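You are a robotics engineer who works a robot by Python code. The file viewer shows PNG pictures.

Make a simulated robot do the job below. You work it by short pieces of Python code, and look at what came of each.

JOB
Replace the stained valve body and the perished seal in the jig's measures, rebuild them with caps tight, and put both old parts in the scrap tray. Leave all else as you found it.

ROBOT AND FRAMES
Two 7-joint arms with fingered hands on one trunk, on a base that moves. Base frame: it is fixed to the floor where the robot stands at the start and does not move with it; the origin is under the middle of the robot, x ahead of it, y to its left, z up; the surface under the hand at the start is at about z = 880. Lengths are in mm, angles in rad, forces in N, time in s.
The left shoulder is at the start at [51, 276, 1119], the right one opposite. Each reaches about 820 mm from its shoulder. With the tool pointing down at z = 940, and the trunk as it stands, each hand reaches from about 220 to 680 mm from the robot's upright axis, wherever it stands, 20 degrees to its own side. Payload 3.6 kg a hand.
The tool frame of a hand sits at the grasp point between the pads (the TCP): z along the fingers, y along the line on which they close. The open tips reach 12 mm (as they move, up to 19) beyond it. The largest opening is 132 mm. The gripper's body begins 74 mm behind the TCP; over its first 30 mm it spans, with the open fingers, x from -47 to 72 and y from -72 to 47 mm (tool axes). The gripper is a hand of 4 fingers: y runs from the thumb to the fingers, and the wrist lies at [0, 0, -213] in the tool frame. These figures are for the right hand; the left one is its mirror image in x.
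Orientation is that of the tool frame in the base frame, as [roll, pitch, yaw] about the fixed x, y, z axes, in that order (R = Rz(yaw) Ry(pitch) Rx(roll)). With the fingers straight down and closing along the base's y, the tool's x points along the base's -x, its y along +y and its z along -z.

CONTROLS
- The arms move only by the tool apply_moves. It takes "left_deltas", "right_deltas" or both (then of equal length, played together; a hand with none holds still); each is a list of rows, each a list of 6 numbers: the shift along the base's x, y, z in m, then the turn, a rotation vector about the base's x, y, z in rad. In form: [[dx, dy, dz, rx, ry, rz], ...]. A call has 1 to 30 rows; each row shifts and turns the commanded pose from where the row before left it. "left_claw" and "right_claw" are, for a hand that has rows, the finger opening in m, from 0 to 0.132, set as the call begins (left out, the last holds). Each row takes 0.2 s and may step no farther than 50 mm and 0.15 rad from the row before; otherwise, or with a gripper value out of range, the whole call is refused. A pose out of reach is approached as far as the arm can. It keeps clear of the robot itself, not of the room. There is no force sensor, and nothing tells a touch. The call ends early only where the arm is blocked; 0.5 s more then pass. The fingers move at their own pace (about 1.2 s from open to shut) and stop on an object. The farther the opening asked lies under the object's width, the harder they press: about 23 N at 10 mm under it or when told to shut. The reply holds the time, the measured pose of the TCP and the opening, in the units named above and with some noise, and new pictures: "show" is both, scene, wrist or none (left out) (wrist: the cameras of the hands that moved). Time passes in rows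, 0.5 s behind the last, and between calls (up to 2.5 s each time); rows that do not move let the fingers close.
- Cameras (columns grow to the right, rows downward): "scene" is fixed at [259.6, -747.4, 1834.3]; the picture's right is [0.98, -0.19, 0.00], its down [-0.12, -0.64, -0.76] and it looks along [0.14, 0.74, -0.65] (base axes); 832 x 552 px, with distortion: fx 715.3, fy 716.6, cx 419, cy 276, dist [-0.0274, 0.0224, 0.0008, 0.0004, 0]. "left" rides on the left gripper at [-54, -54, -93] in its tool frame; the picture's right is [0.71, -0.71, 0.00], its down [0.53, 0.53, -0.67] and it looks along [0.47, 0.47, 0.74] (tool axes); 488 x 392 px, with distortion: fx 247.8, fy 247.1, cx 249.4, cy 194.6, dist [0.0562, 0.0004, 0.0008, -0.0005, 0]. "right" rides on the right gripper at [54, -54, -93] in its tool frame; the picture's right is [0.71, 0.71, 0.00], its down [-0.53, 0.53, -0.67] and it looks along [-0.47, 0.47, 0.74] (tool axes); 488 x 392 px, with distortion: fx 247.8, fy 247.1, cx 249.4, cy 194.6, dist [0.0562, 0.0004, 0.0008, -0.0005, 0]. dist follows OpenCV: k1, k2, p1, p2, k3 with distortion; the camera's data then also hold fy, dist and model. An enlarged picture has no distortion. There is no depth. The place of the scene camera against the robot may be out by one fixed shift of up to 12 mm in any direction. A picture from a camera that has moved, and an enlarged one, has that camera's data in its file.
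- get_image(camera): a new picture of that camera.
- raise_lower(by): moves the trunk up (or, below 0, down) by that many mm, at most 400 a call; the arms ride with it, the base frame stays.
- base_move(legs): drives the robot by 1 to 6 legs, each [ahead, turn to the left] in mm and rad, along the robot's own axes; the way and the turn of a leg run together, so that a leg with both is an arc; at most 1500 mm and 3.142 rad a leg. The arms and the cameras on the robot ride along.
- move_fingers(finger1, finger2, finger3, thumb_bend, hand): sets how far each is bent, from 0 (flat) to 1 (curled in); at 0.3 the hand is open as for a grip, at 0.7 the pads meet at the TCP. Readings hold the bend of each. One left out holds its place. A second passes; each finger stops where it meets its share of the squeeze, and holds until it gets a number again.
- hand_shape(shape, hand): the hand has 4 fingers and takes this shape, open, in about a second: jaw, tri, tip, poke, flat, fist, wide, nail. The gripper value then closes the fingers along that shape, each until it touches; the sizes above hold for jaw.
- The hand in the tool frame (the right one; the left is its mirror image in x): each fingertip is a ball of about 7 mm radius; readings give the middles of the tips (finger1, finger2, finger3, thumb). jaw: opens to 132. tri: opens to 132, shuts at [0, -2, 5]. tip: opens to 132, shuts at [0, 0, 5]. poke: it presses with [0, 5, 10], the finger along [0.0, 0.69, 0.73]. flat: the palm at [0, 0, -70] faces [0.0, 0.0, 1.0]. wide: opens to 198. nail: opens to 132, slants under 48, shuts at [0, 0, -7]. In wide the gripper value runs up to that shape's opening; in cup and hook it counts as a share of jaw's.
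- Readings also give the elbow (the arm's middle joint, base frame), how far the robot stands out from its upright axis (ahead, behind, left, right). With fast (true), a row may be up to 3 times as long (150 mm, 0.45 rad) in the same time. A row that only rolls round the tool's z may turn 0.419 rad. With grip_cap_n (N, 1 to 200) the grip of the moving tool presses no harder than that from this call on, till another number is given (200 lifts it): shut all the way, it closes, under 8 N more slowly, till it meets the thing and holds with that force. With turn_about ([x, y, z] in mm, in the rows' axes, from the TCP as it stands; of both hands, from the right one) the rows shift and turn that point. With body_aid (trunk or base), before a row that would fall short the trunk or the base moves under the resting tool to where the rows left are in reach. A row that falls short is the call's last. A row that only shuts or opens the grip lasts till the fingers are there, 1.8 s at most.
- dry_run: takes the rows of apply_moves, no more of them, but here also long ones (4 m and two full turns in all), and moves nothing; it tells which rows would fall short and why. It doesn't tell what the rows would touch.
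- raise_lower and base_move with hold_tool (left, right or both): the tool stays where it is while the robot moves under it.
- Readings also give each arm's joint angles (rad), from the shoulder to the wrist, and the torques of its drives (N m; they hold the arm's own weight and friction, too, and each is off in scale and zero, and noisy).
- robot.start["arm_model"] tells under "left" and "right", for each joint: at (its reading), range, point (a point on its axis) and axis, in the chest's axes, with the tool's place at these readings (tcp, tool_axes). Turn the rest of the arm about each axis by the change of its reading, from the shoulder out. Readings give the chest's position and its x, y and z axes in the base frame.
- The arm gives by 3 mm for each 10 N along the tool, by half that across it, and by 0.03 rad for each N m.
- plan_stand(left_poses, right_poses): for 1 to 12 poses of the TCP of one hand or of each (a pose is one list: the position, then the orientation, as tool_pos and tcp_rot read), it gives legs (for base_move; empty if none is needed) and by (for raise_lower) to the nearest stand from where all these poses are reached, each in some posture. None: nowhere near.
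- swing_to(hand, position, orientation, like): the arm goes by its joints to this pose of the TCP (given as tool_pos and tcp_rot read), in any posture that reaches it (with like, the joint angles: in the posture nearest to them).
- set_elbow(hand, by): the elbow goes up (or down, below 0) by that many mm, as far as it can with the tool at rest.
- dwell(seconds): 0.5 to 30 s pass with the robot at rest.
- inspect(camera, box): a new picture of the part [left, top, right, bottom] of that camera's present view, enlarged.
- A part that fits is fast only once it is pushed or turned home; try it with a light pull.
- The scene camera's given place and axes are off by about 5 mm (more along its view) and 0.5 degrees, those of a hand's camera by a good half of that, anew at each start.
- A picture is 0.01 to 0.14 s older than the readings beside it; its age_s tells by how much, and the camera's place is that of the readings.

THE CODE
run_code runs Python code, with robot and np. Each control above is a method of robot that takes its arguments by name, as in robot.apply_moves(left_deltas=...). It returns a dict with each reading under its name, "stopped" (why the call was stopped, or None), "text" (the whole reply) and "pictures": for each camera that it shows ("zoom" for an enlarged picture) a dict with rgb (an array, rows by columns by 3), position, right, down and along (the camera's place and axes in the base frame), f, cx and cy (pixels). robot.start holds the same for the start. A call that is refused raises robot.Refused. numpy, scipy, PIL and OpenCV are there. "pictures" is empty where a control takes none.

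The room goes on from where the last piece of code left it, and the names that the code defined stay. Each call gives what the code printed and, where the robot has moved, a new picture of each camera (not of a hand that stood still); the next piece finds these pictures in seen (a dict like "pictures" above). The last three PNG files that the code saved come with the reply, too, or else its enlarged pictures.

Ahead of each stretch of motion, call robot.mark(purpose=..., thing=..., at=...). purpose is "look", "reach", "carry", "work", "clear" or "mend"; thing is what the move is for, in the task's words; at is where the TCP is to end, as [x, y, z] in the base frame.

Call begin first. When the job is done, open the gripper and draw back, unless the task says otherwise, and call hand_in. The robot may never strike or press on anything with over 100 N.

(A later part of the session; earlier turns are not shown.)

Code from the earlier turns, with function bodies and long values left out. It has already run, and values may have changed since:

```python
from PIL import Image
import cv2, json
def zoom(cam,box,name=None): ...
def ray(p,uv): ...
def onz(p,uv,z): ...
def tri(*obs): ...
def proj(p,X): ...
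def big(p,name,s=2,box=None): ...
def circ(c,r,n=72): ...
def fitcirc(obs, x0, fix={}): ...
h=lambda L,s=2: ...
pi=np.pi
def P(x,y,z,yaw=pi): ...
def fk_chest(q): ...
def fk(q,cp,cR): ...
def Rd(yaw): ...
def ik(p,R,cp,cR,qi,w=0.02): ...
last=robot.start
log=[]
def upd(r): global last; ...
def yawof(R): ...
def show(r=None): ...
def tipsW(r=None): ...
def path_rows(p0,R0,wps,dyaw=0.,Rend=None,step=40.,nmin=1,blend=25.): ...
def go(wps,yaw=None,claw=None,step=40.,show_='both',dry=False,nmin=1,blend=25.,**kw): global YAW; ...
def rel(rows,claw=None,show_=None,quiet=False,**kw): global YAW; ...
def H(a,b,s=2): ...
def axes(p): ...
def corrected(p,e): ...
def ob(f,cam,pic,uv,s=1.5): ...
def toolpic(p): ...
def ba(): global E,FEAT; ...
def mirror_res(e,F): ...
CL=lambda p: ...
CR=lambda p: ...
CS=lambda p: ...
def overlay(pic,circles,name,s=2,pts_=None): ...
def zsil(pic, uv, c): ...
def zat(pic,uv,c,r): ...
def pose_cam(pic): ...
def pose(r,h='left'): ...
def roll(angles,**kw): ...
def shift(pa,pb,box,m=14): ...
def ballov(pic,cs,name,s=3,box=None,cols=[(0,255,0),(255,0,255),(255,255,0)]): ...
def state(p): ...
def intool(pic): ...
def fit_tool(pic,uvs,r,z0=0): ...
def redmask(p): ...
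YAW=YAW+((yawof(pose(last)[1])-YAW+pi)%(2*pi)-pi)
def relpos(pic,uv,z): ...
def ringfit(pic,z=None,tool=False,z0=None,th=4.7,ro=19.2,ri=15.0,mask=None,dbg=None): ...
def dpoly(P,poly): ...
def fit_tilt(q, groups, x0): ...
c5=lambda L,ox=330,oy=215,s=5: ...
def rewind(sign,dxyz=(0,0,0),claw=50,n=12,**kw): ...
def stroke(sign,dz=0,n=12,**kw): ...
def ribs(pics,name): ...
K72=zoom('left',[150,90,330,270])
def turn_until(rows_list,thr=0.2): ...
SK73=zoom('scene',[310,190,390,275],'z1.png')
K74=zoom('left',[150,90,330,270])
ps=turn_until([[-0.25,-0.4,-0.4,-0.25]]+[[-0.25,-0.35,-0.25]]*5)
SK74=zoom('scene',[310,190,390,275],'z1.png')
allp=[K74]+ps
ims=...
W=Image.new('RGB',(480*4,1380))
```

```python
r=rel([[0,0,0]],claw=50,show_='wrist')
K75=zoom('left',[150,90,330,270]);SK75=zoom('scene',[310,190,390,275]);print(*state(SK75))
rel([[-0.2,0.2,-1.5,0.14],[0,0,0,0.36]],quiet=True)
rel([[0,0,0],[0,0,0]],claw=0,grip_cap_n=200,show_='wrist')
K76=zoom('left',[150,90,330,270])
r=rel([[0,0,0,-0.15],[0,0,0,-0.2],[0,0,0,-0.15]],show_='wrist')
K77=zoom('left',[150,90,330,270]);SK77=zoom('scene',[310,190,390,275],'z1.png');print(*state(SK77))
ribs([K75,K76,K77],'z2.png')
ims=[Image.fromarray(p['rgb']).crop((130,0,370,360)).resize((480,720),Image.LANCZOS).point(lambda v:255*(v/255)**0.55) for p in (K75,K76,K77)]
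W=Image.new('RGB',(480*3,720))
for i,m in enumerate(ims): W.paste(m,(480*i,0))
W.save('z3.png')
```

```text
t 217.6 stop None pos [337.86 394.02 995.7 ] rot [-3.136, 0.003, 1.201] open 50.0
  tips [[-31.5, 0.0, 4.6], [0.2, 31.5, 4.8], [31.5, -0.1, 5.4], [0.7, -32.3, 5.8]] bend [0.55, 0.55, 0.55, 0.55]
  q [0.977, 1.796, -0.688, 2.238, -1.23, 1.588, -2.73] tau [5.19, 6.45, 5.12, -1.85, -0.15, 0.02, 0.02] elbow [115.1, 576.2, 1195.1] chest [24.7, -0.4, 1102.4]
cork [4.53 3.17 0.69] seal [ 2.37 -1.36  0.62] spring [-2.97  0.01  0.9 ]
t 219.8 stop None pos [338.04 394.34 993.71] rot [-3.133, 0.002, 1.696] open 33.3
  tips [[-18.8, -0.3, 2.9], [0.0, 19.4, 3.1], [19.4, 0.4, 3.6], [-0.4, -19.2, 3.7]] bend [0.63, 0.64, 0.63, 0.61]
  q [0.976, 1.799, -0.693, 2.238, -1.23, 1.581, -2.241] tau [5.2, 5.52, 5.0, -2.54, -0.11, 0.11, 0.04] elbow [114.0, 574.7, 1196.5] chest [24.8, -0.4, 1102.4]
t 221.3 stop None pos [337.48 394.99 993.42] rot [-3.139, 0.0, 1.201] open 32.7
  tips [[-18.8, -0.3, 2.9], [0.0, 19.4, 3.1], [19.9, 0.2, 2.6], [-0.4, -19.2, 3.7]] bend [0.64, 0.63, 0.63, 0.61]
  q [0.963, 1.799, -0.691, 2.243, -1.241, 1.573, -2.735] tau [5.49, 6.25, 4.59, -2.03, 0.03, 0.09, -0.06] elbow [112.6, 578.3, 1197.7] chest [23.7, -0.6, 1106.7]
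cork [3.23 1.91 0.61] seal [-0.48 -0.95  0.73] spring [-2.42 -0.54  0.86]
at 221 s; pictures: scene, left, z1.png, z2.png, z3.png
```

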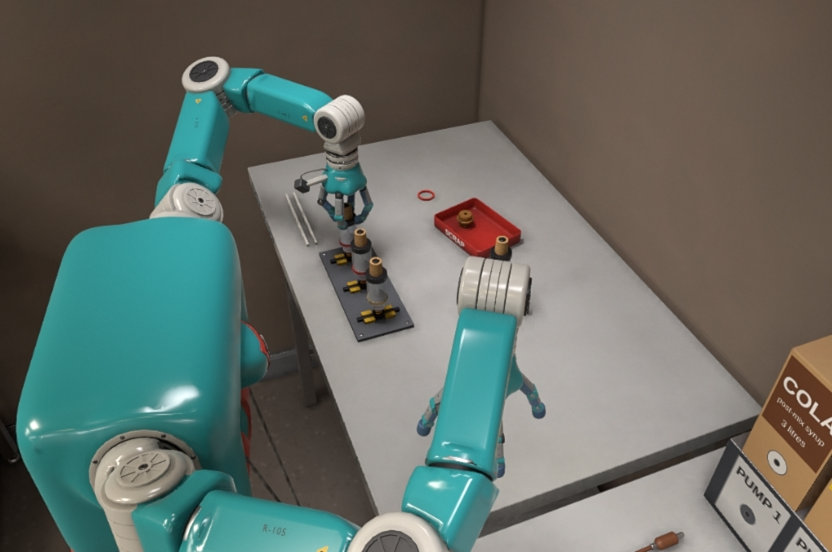

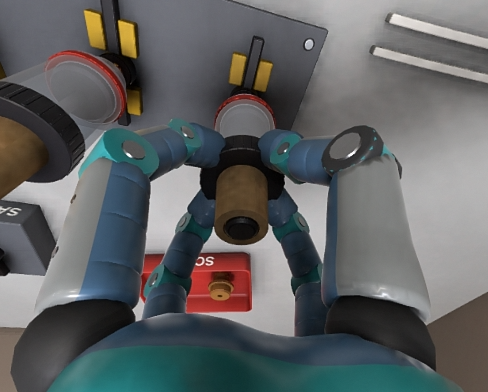

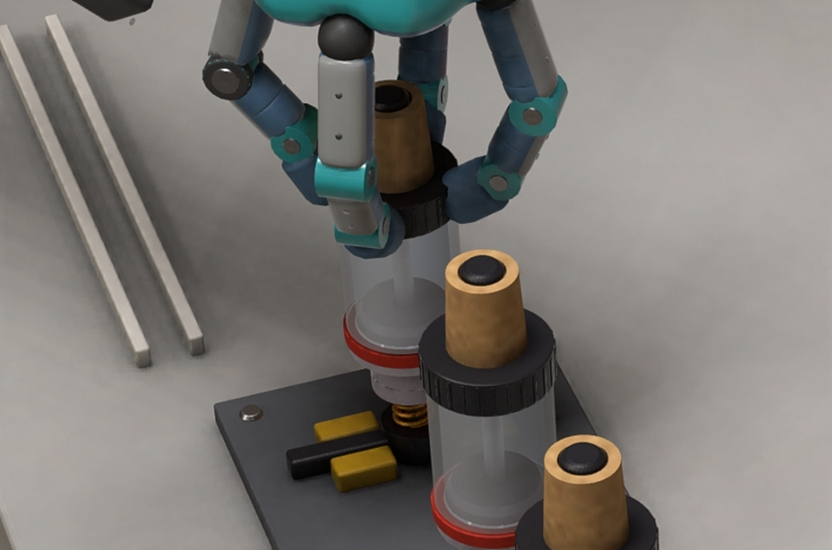

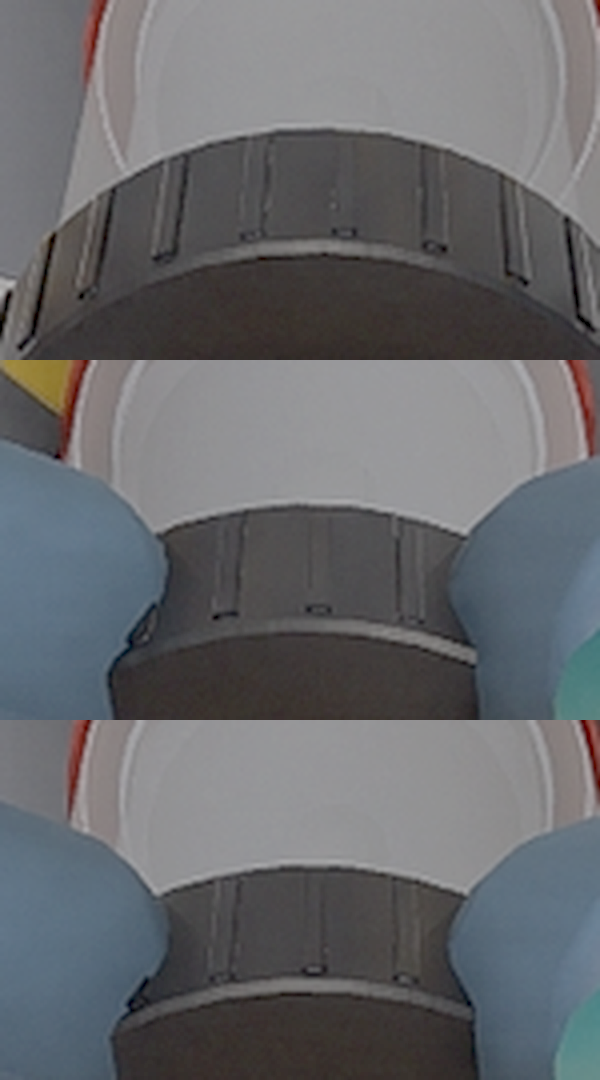

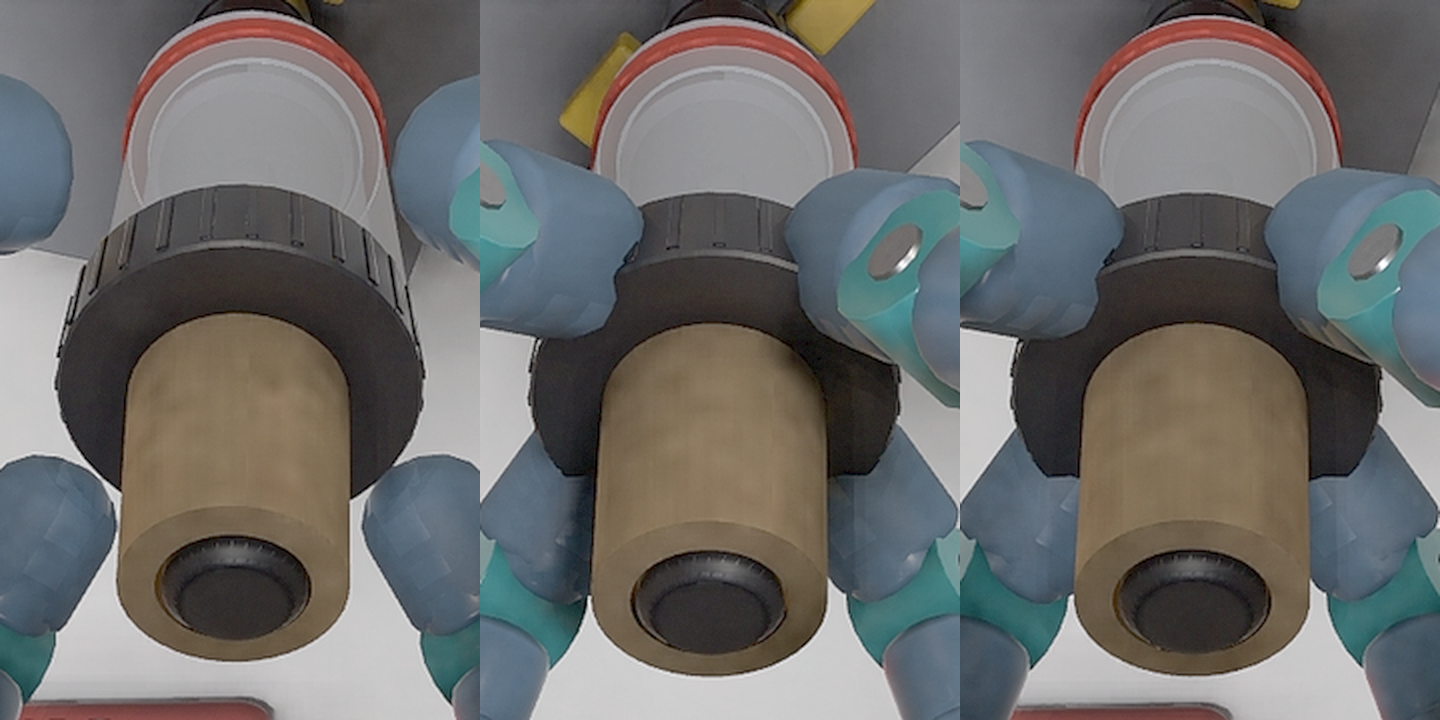

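```python
import inspect as _i
go([[337.8,394.6,1048],[370.7,217.7,1048],[370.7,217.7,1036]],yaw=0.8,dry=True)
p,R=pose(last)
rows=path_rows(p,R,[[337.8,394.6,1048],[370.7,217.7,1048],[370.7,217.7,994]],0.8-YAW,Rd(0.8),40,1,25)
print(len(rows))
r=robot.dry_run(left_deltas=rows+[[0,0,0,0,0,0.41]]*13)
print(r['text'])
for y in [0.5,0.6,0.7]:
    rows=path_rows(p,R,[[337.8,394.6,1048],[370.7,217.7,1048],[370.7,217.7,994]],y-YAW,Rd(y),40,1,25)
    print(y,robot.dry_run(left_deltas=rows)['text'])
```

```text
7 every row is in reach
left fingertips at the last pose, as now bent (base frame): [[357.0, 204.0, 1033.0], [384.0, 204.0, 1033.0], [384.0, 232.0, 1033.0], [357.0, 231.0, 1032.0]]
8
every row is in reach
left fingertips at the last pose, as now bent (base frame): [[351.0, 220.0, 991.0], [367.0, 199.0, 991.0], [390.0, 214.0, 991.0], [373.0, 236.0, 990.0]]
0.5 every row is in reach
left fingertips at the last pose, as now bent (base frame): [[354.0, 208.0, 991.0], [379.0, 201.0, 991.0], [388.0, 227.0, 991.0], [361.0, 234.0, 990.0]]
0.6 every row is in reach
left fingertips at the last pose, as now bent (base frame): [[355.0, 207.0, 991.0], [381.0, 202.0, 991.0], [387.0, 229.0, 991.0], [360.0, 233.0, 990.0]]
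0.7 every row is in reach
left fingertips at the last pose, as now bent (base frame): [[356.0, 205.0, 991.0], [382.0, 203.0, 991.0], [386.0, 230.0, 991.0], [358.0, 232.0, 990.0]]
at 221 s; pictures: scene
```

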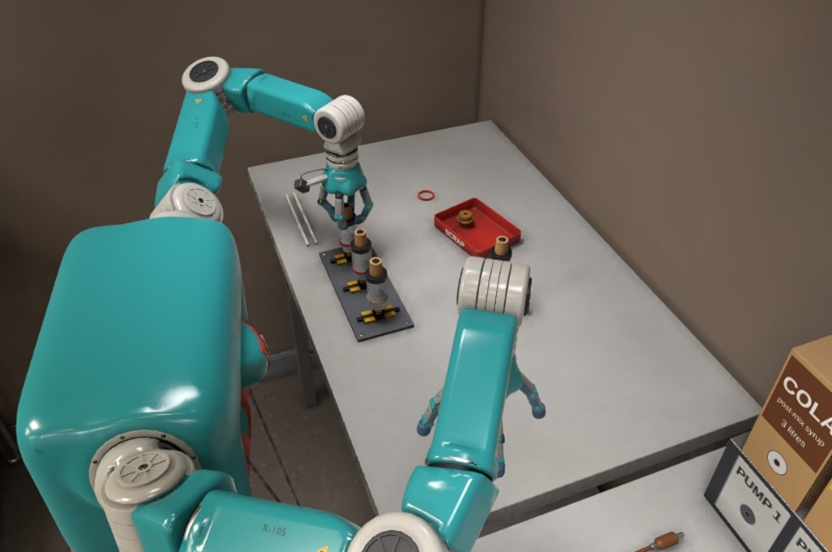

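```python
robot.mark(purpose='clear',thing='cap of the far measure',at=[337.6,394.6,993.5])
rel([[0,0,0]],claw=52,show_='both')
K76=zoom('left',[150,90,330,270]); SK76=zoom('scene',[310,190,390,275])
print(state(SK76)); print(state(SK75))
W=Image.new('RGB',(K76['rgb'].shape[1]*2,K76['rgb'].shape[0]))
W.paste(Image.fromarray(K75['rgb']),(0,0));W.paste(Image.fromarray(K76['rgb']),(K76['rgb'].shape[1],0))
W=W.resize((int(W.width*1.6),int(W.height*1.6)),Image.LANCZOS).point(lambda v:255*(v/255)**0.6);W.save('a.png')
W=Image.new('RGB',(SK76['rgb'].shape[1]*2,SK76['rgb'].shape[0]))
W.paste(Image.fromarray(SK75['rgb']),(0,0));W.paste(Image.fromarray(SK76['rgb']),(SK76['rgb'].shape[1],0));W.save('b.png')
```

```text
t 222.5 stop None pos [338.21 394.51 993.99] rot [-3.138, 0.002, 1.201] open 52.2
  tips [[-32.8, 0.2, 4.8], [0.5, 33.1, 5.5], [32.3, 0.1, 4.8], [-0.8, -32.8, 5.2]] bend [0.54, 0.54, 0.54, 0.54]
  q [0.965, 1.799, -0.691, 2.243, -1.239, 1.574, -2.737] tau [5.85, 6.6, 4.99, -2.07, -0.06, 0.11, 0.04] elbow [112.6, 578.3, 1197.7] chest [23.8, -0.5, 1106.4]
('cork', array([4.98, 2.92, 0.7 ]), 'seal', array([-1.06, -0.74,  0.71]), 'spring', array([-2.89,  0.01,  0.89]))
('cork', array([4.53, 3.17, 0.69]), 'seal', array([ 2.37, -1.36,  0.62]), 'spring', array([-2.97,  0.01,  0.9 ]))
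at 222 s; pictures: scene, left, a.png, b.png
```

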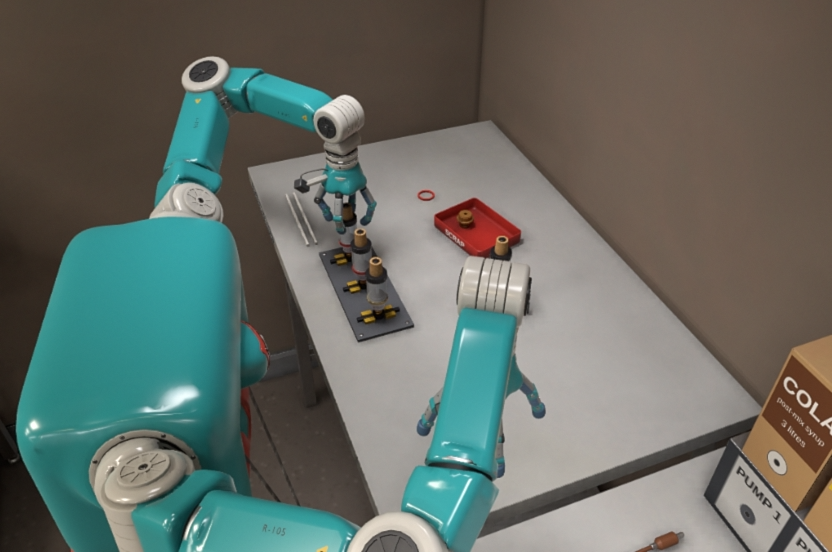

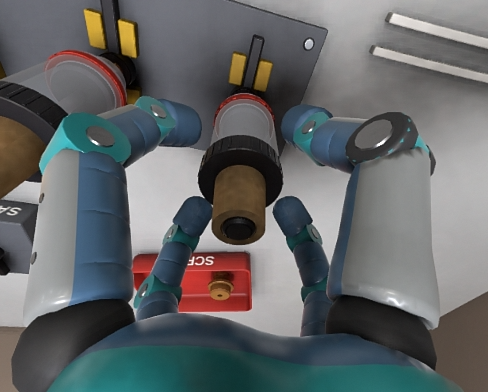

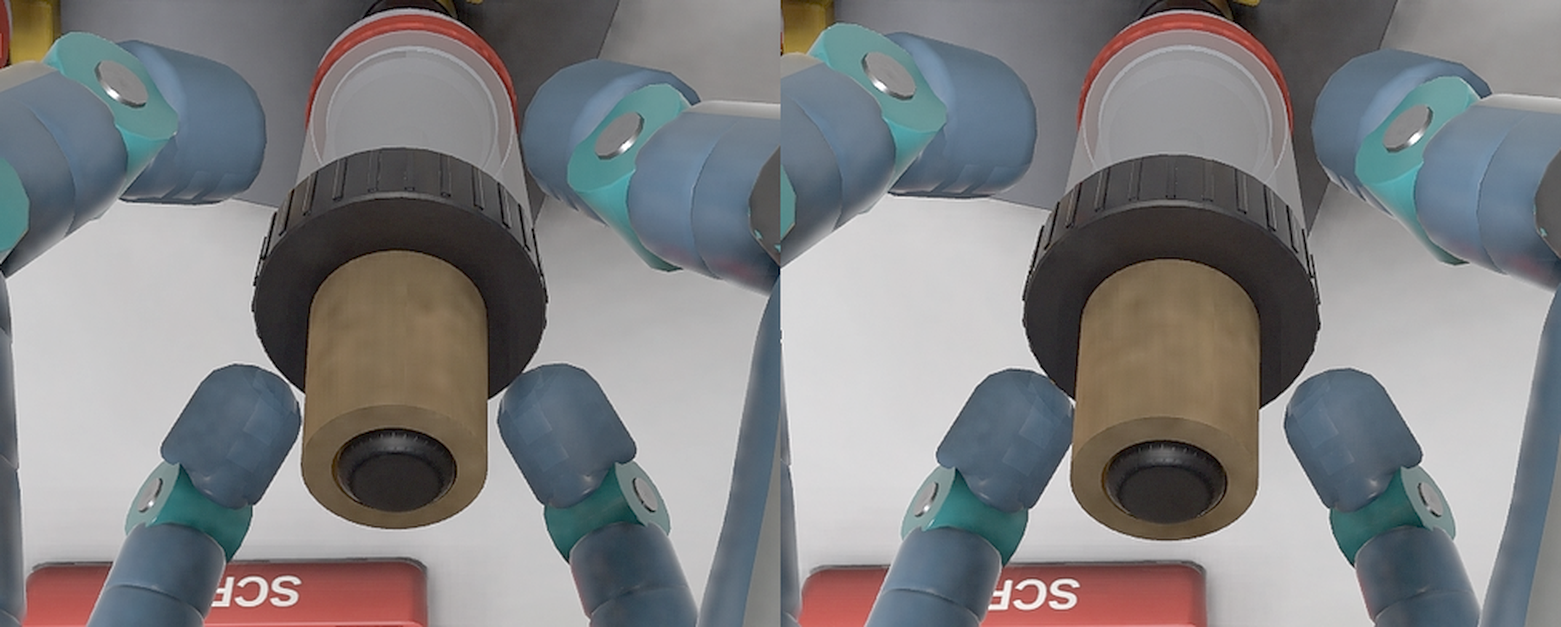

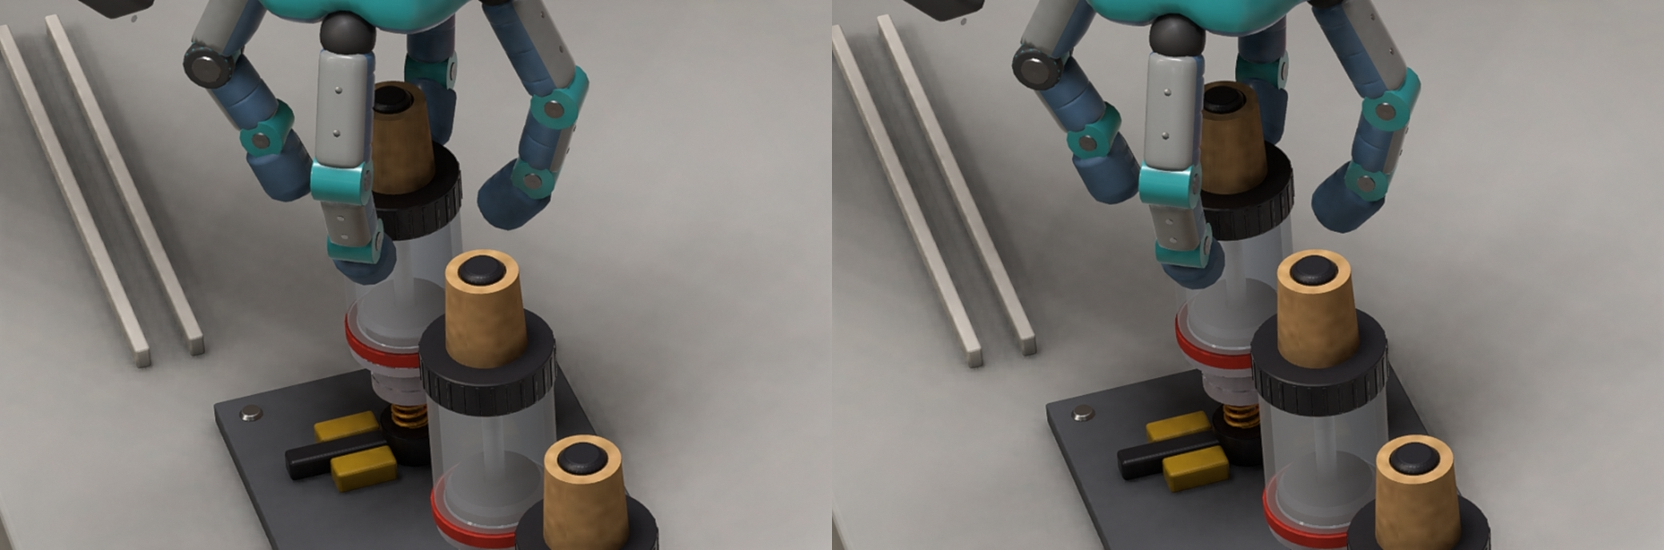

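```python
robot.mark(purpose='reach',thing='cap of the near measure (perished seal)',at=[370.7,217.7,994.5])
go([[338,394.6,1050],[370.7,217.7,1050],[370.7,217.7,1036]],yaw=0.75,blend=14)
SN0=zoom('scene',[340,245,420,330],'a.png')
big(last['pictures']['left'],'b.png',2)
```

```text
t 224.9 stop None pos [ 368.95  218.17 1034.64] rot [-3.14, 0.003, 0.748] open 51.5
  tips [[-32.8, 0.2, 4.8], [0.5, 33.1, 5.5], [32.3, 0.1, 4.8], [-0.8, -32.8, 5.2]] bend [0.54, 0.54, 0.54, 0.55]
  q [1.489, 1.15, -0.874, 2.154, -1.225, 1.819, -2.571] tau [10.03, 3.44, 5.12, -1.89, -0.1, 0.03, 0.01] elbow [291.2, 485.0, 1170.7] chest [24.0, -0.1, 1097.0]
at 225 s; pictures: scene, left, a.png, b.png
```

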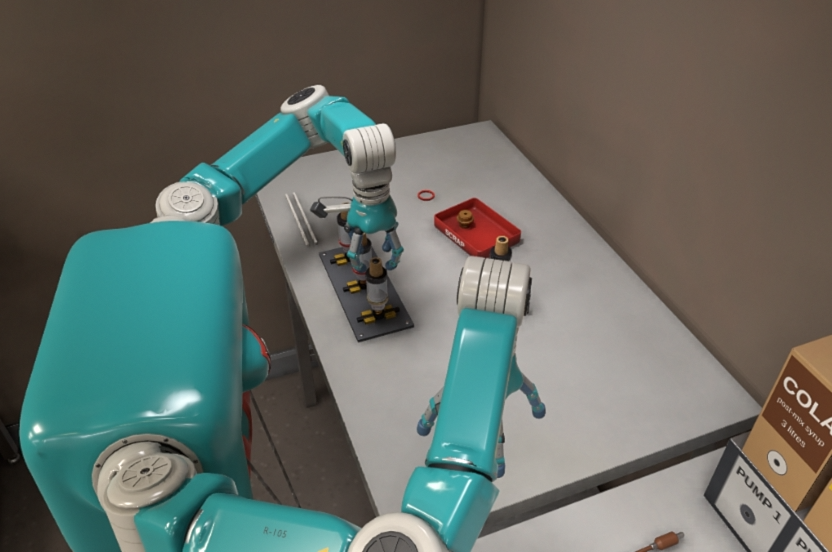

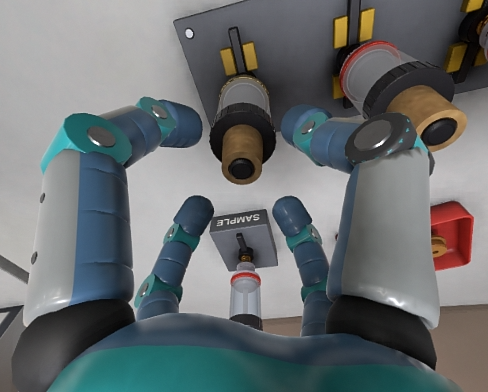

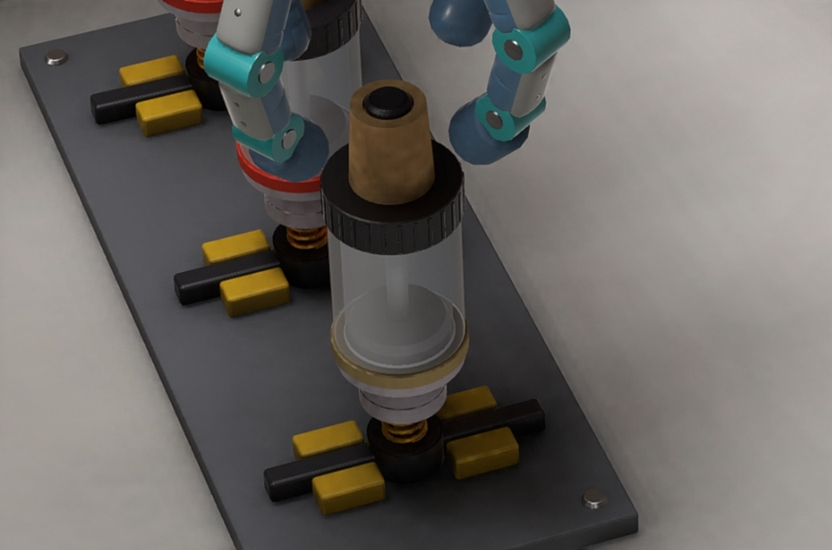

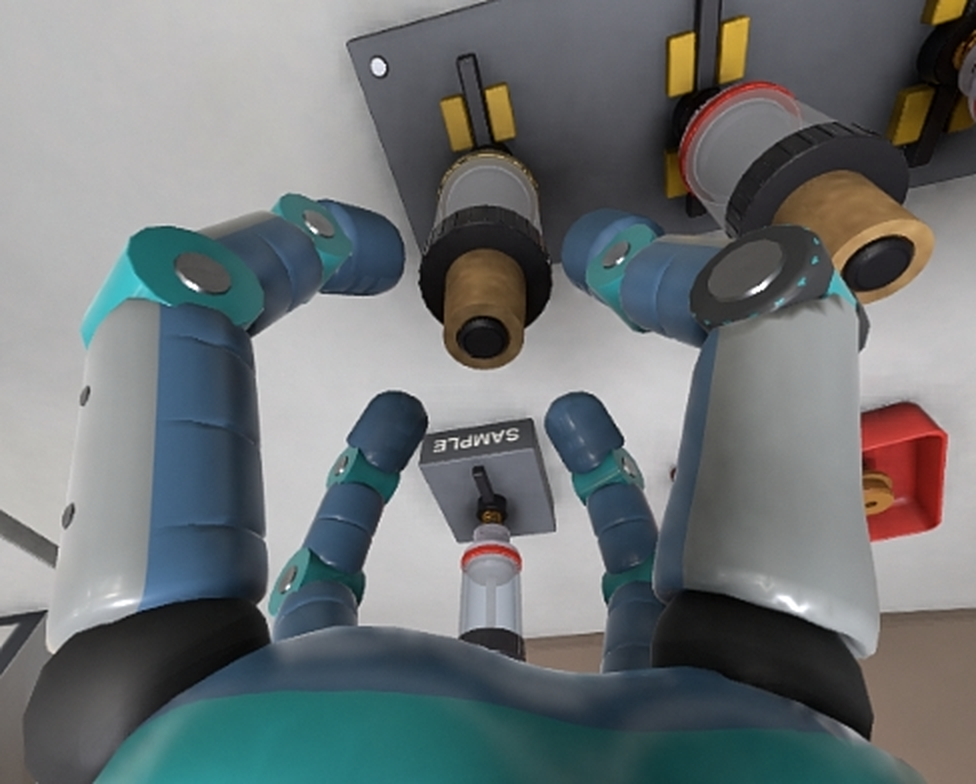

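```python
Z=zoom('left',[190,70,300,190]); print(Z['rgb'].shape); big(Z,'a.png',2)
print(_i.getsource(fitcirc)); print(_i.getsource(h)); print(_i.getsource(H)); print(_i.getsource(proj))
def overlay(pic,q,circs,name,s=2):
    im=np.array(Image.fromarray(pic['rgb']).resize((pic['rgb'].shape[1]*s,pic['rgb'].shape[0]*s),Image.LANCZOS).point(lambda v:255*(v/255)**0.65))
    for (x,y,z,r) in circs:
        for a in np.linspace(0,2*pi,60,endpoint=False):
            u=proj(q,np.array([x+r*np.cos(a),y+r*np.sin(a),z]))
            cv2.circle(im,(int(round((u[0]+0.5)*s-0.5)),int(round((u[1]+0.5)*s-0.5))),1,(0,255,0),-1)
    Image.fromarray(im).save(name)
overlay(Z,CL(Z),[(370.7,217.7,995.5,19.3),(370.7,217.7,1022,9.5),(370.7,217.7,938.8,19.2)],'b.png')
```

```text
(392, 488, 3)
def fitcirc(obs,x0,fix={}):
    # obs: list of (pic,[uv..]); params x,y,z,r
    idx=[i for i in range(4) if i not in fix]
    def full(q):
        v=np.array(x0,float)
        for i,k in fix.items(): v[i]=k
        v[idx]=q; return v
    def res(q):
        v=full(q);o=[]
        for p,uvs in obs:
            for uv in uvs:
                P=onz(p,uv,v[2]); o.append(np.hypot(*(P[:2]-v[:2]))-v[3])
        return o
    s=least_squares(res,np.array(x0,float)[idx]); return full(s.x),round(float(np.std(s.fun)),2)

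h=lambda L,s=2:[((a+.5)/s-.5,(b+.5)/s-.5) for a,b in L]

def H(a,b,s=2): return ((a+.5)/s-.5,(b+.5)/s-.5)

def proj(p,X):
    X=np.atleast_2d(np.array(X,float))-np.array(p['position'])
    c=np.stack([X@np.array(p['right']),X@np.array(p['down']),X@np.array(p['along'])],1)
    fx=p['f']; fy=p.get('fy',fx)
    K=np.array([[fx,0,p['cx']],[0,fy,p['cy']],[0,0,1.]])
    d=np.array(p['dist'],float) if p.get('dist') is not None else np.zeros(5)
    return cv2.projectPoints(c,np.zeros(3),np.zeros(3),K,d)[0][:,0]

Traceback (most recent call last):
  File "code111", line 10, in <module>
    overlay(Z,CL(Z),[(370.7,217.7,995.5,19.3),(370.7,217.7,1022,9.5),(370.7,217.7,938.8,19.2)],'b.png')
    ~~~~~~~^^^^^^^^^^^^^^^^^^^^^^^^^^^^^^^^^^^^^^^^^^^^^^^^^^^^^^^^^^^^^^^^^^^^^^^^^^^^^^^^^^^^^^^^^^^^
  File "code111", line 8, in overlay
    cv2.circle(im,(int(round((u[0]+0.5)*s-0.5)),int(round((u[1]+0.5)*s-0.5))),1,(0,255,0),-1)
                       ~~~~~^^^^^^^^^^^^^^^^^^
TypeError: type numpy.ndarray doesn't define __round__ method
at 225 s; pictures: a.png
```

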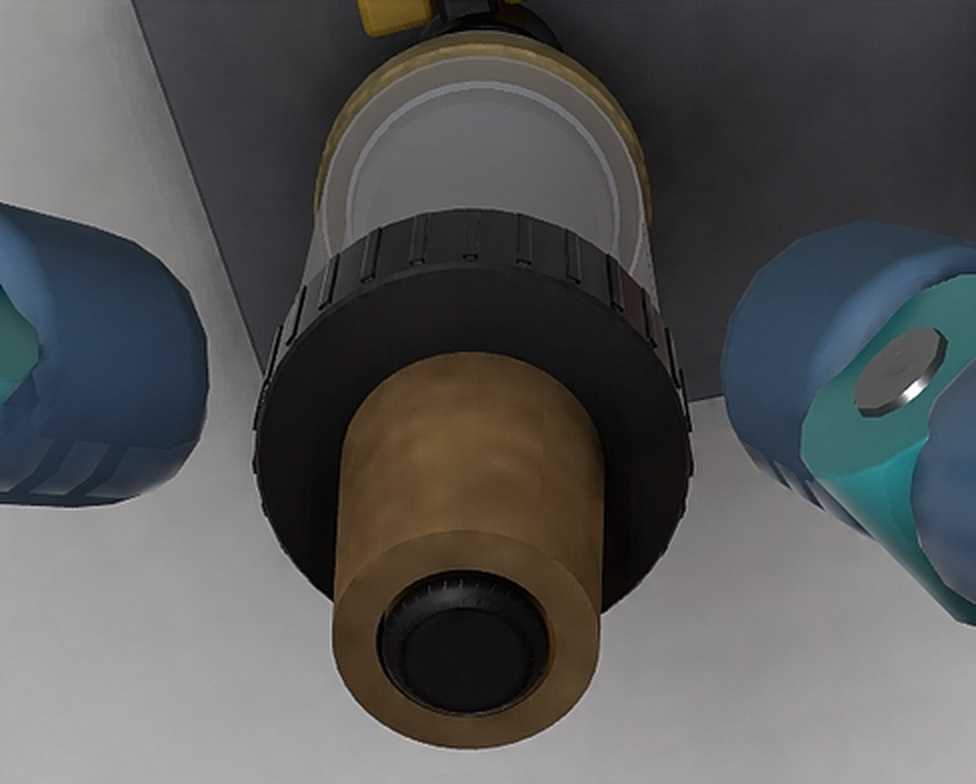

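```python
def overlay(pic,q,circs,name,s=2):
    im=np.array(Image.fromarray(pic['rgb']).resize((pic['rgb'].shape[1]*s,pic['rgb'].shape[0]*s),Image.LANCZOS).point(lambda v:255*(v/255)**0.65))
    for (x,y,z,r) in circs:
        A=np.linspace(0,2*pi,60,endpoint=False)
        for u in proj(q,np.c_[x+r*np.cos(A),y+r*np.sin(A),A*0+z]):
            cv2.circle(im,(int(round((u[0]+0.5)*s-0.5)),int(round((u[1]+0.5)*s-0.5))),1,(0,255,0),-1)
    Image.fromarray(im).save(name)
uv=h([(472,263),(400,275),(330,313),(275,378),(257,440),(268,510),(300,568),(330,597),(550,277),(620,317),(672,380),(691,445),(680,515),(650,570),(606,612)])
print(fitcirc([(CL(Z),uv)],[370,217,995.5,19.3],{3:19.3}),fitcirc([(CL(Z),uv)],[370,217,995.5,19.3],{2:995.5}))
print(fit_tool(Z,uv,19.3,40))
overlay(Z,CL(Z),[(370.7,217.7,995.5,19.3),(370.7,217.7,1022,9.5),(370.7,217.7,938.8,19.2)],'b.png')
```

```text
(array([371.59, 218.16, 995.37,  19.3 ]), 0.08) (array([371.52, 218.17, 995.5 ,  19.28]), 0.08)
(array([ 1.55,  2.13, 39.79, 19.3 ]), 0.08)
at 225 s; pictures: b.png
```

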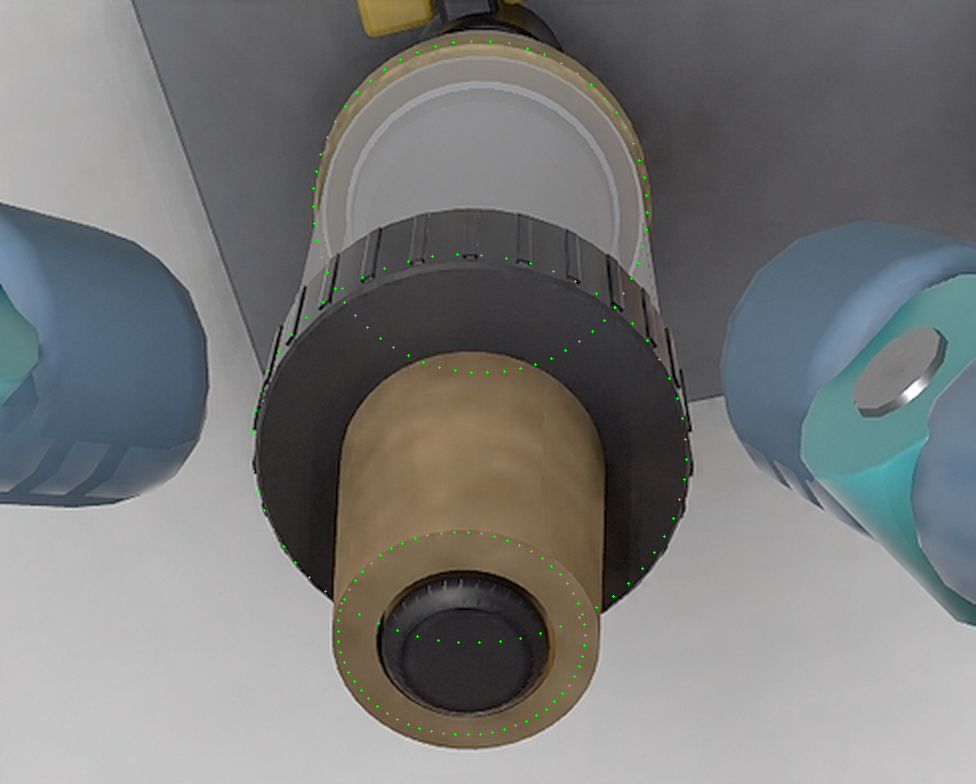

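```python
go([[371.4,218.0,1020],[371.4,218.0,994.2]],yaw=0.55,step=20,blend=8)
Z=zoom('left',[150,90,330,270]); big(Z,'a.png',2)
SN1=zoom('scene',[340,245,420,330],'b.png')
```

```text
t 225.9 stop None pos [371.38 218.58 994.27] rot [-3.141, 0.002, 0.55] open 51.5
  tips [[-32.8, 0.2, 4.8], [0.5, 33.1, 5.5], [32.3, 0.1, 4.8], [-0.8, -32.8, 5.2]] bend [0.54, 0.54, 0.54, 0.55]
  q [1.389, 1.134, -0.892, 2.197, -1.328, 1.777, -2.765] tau [10.34, 2.63, 5.17, -1.7, -0.08, 0.05, 0.04] elbow [295.5, 492.0, 1142.7] chest [24.1, -0.2, 1097.0]
at 226 s; pictures: scene, left, a.png, b.png
```

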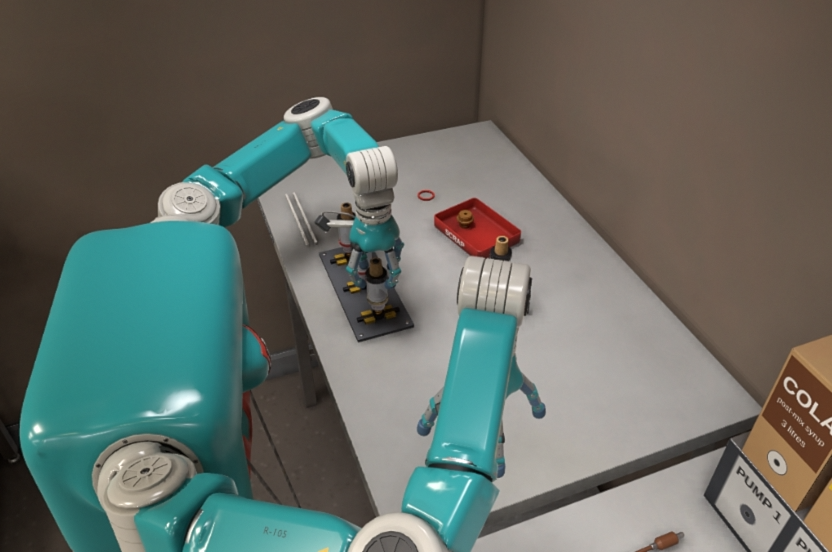

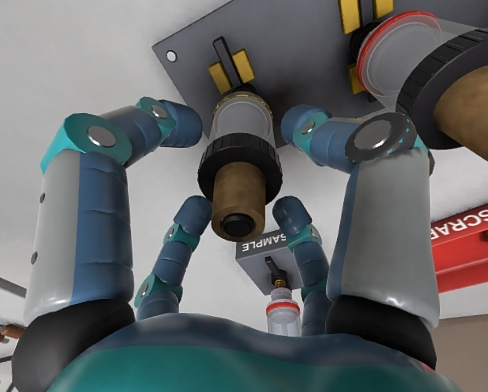

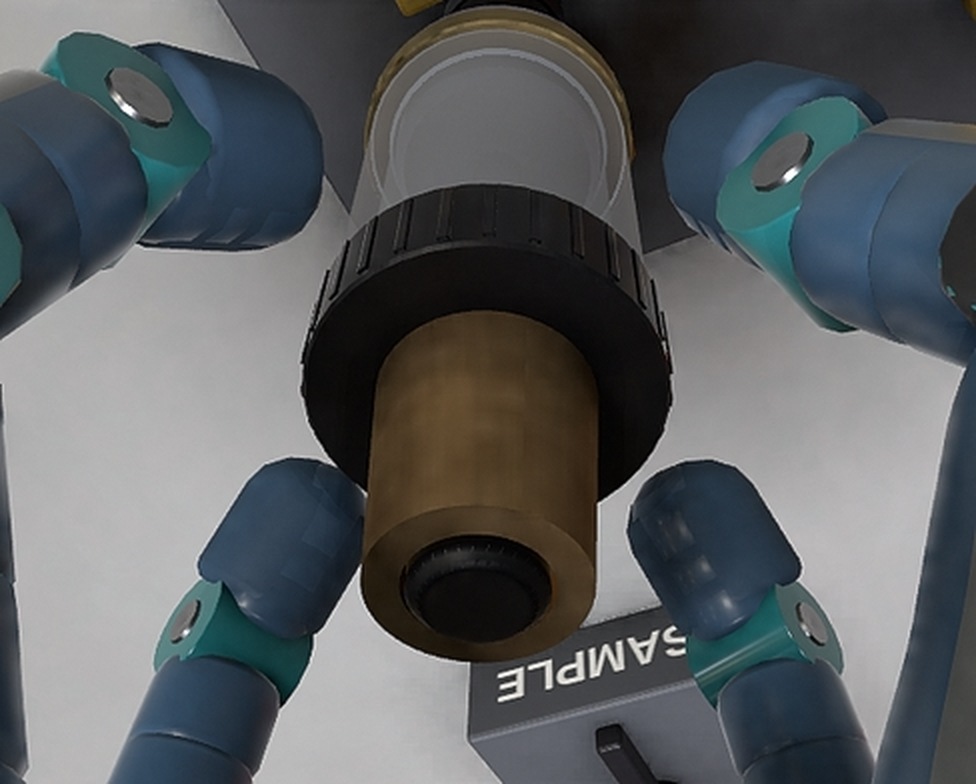

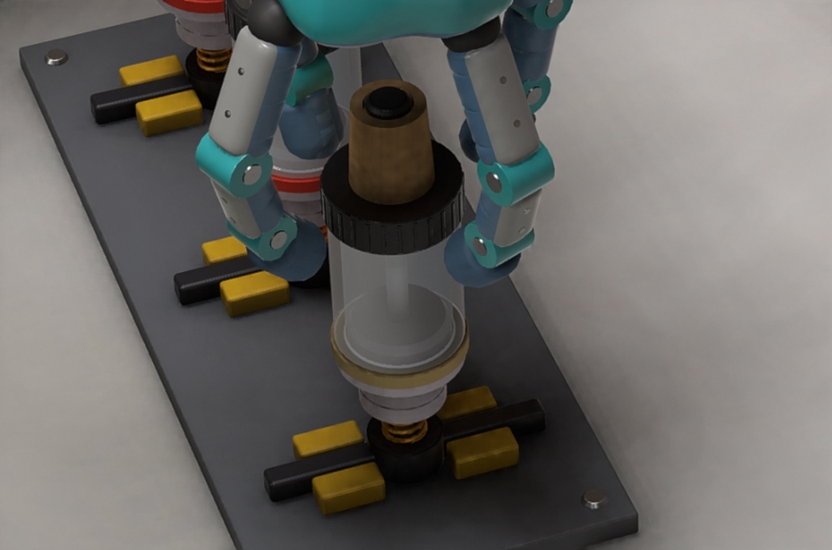

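```python
robot.mark(purpose='work',thing='unscrew the cap of the near measure',at=[371.4,218.2,994.2])
rel([[0,0,0]]*2,claw=0,grip_cap_n=200,show_='wrist')
N0=zoom('left',[150,90,330,270])
stroke(+1,dz=0.5,show_='both')
N1=zoom('left',[150,90,330,270]); SN2=zoom('scene',[340,245,420,330],'b.png')
def pair(pics,name,s=1.6,g=0.6):
    w,hh=pics[0]['rgb'].shape[1],pics[0]['rgb'].shape[0]
    W=Image.new('RGB',(w*len(pics),hh))
    for i,p in enumerate(pics): W.paste(Image.fromarray(p['rgb']),(w*i,0))
    W.resize((int(W.width*s),int(W.height*s)),Image.LANCZOS).point(lambda v:255*(v/255)**g).save(name)
pair([N0,N1],'a.png')
```

```text
t 227.4 stop None pos [371.28 218.59 994.28] rot [-3.141, 0.002, 0.549] open 34.5
  tips [[-23.0, 0.3, 4.2], [0.0, 23.2, 5.6], [23.2, 0.1, 5.1], [0.0, -23.0, 5.1]] bend [0.6, 0.6, 0.61, 0.6]
  q [1.389, 1.134, -0.892, 2.197, -1.328, 1.777, -2.766] tau [10.15, 3.36, 5.4, -1.44, -0.19, 0.06, 0.03] elbow [295.5, 492.0, 1142.7] chest [24.0, -0.2, 1097.0]
t 230.9 stop None pos [372.05 218.23 995.85] rot [3.141, 0.003, -0.123] open 33.7
  tips [[-24.0, -0.3, 5.0], [0.9, 24.6, 5.2], [23.1, 0.7, 4.2], [-0.5, -21.5, 5.7]] bend [0.6, 0.6, 0.61, 0.6]
  q [1.766, 1.257, -1.377, 2.204, -1.227, 1.482, 2.754] tau [10.74, 1.2, 5.29, -2.69, -0.05, 0.14, -0.07] elbow [272.7, 488.8, 1230.0] chest [24.5, 0.6, 1099.7]
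at 231 s; pictures: scene, left, b.png, a.png
```

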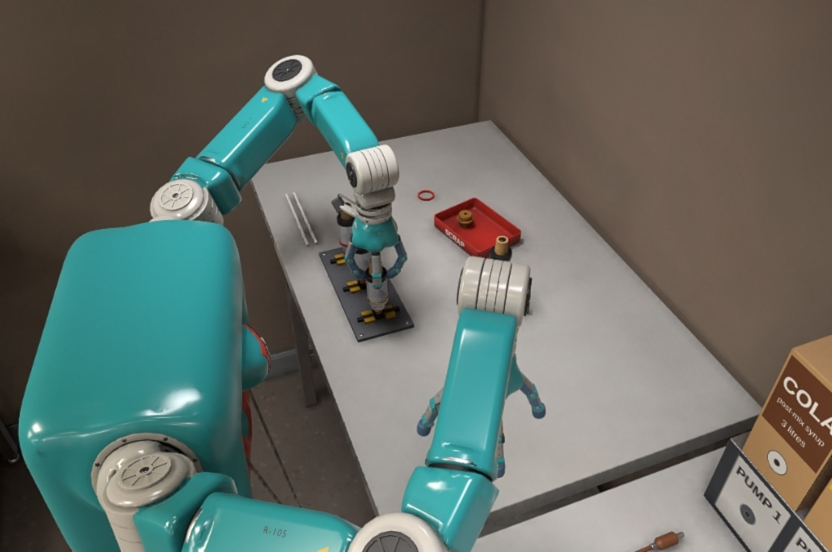

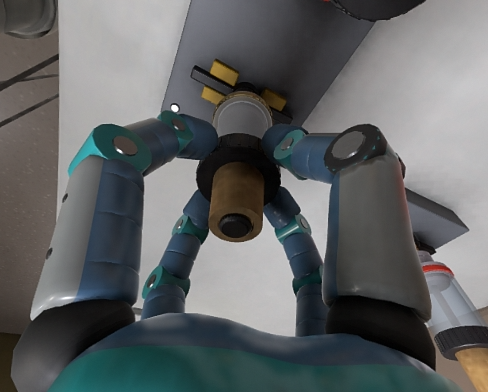

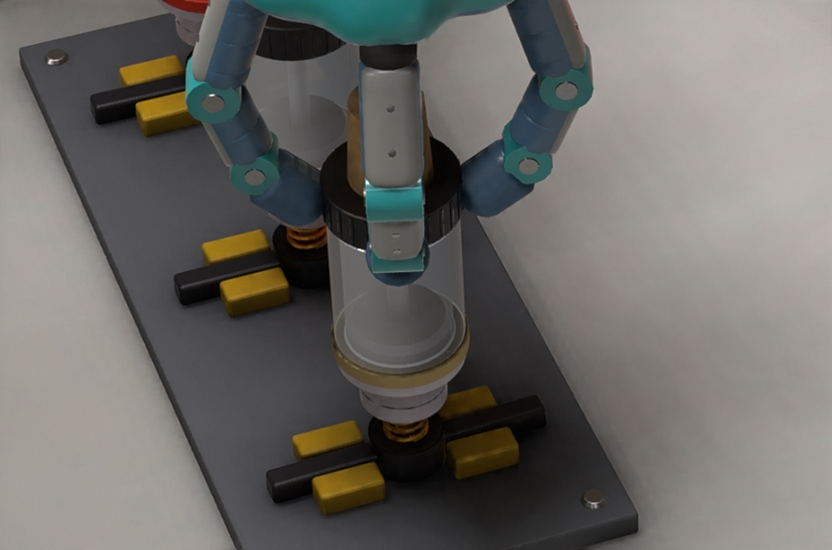

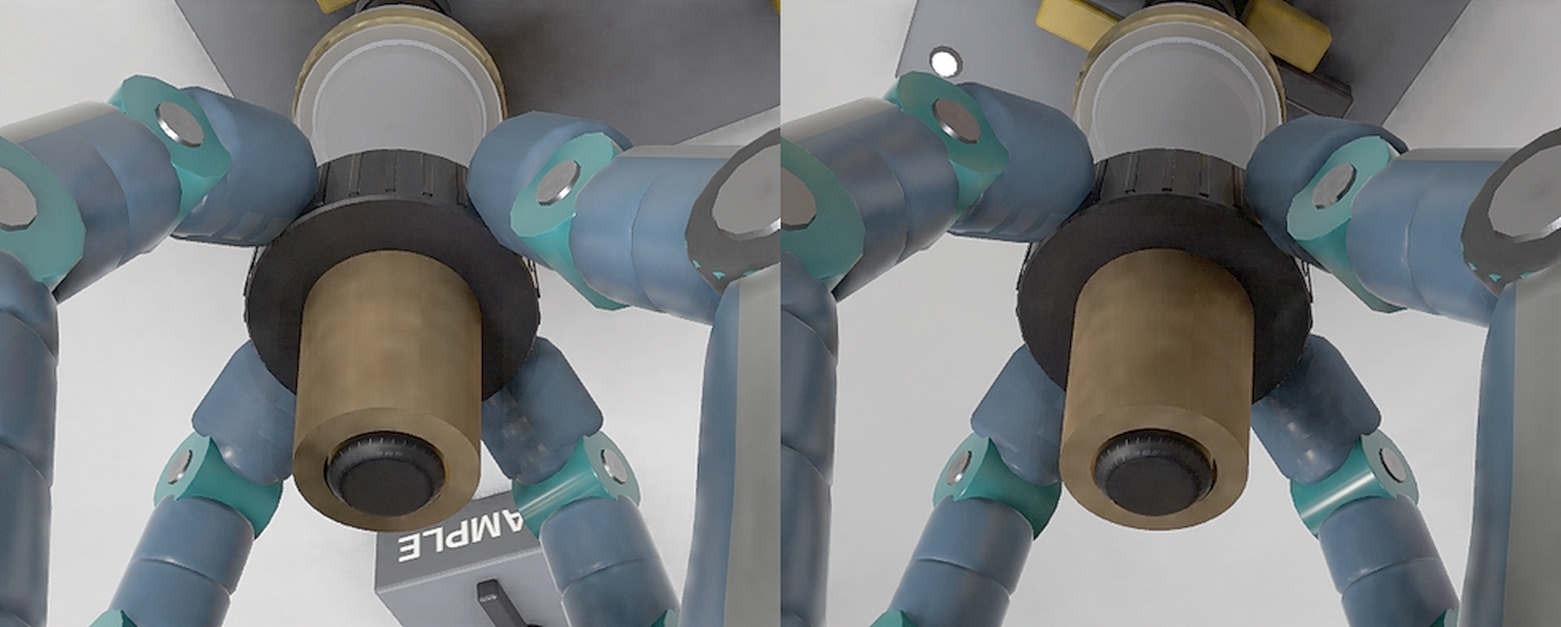

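```python
def prof(total):
    n=int(np.ceil((abs(total)-0.69)/0.41)); m=(abs(total)-0.69)/n
    return [np.sign(total)*a for a in [0.14,0.3]+[m]*n+[0.25]]
def rew(total,dxyz=(0,0,0),claw=50,**kw):
    rel([[0,0,0]],claw=claw,quiet=True)
    a=prof(total); return rel([[*dxyz,a[0]]]+[[0,0,0,x] for x in a[1:]],**kw)
def strk(total,dz=0,**kw):
    a=prof(total); return rel([[0,0,dz,a[0]]]+[[0,0,0,x] for x in a[1:]],**kw)
def stN(p): return 'cork',shift(SN1,p,(345,78,430,130),25),'seal',shift(SN1,p,(335,345,465,400)),'bar',shift(SN1,p,(262,455,320,505))
rew(-5.5,(0,0,-0.3))
rel([[0,0,0]]*2,claw=0,grip_cap_n=8,show_='wrist')
N0=zoom('left',[150,90,330,270])
strk(5.5,dz=0.7,show_='both')
N1=zoom('left',[150,90,330,270]); SN2=zoom('scene',[340,245,420,330],'b.png'); print(stN(SN2))
pair([N0,N1],'a.png')
```

```text
t 235.6 stop None pos [372.5 218.5 995.4] rot [-3.141, 0.002, 0.653] open 49.4
  tips [[-31.3, -0.2, 5.6], [0.1, 31.5, 5.4], [31.0, -0.2, 4.6], [0.5, -31.0, 4.4]] bend [0.55, 0.54, 0.55, 0.55]
  q [1.401, 1.141, -0.906, 2.196, -1.325, 1.766, -2.665] tau [10.16, 2.53, 5.31, -1.38, -0.12, 0.16, -0.01] elbow [295.9, 490.9, 1143.8] chest [24.9, 0.7, 1097.8]
t 236.9 stop None pos [372.24 217.12 994.56] rot [-3.139, 0.001, 0.659] open 34.5
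  tips [[-25.3, 0.1, 5.1], [-0.9, 24.5, 5.1], [22.4, -0.1, 5.3], [0.0, -23.3, 5.0]] bend [0.59, 0.59, 0.6, 0.6]
  q [1.403, 1.14, -0.908, 2.196, -1.325, 1.766, -2.662] tau [10.86, 2.75, 4.72, -1.86, -0.04, 0.08, 0.05] elbow [295.6, 488.4, 1143.7] chest [24.8, 0.7, 1097.8]
t 240.4 stop None pos [372.96 217.95 995.86] rot [3.141, -0.001, -0.121] open 34.7
  tips [[-25.3, 0.1, 5.1], [0.0, 23.8, 4.8], [22.4, -0.1, 5.3], [0.0, -23.3, 5.0]] bend [0.59, 0.6, 0.6, 0.6]
  q [1.782, 1.26, -1.389, 2.206, -1.223, 1.475, 2.754] tau [10.27, 0.92, 5.4, -2.75, 0.0, 0.12, 0.04] elbow [267.1, 487.9, 1227.7] chest [23.9, -0.0, 1098.5]
('cork', array([21.18, -0.22,  0.57]), 'seal', array([ 1.4 , -0.66,  0.97]), 'bar', array([0.89, 0.9 , 0.93]))
at 240 s; pictures: scene, b.png, a.png
```

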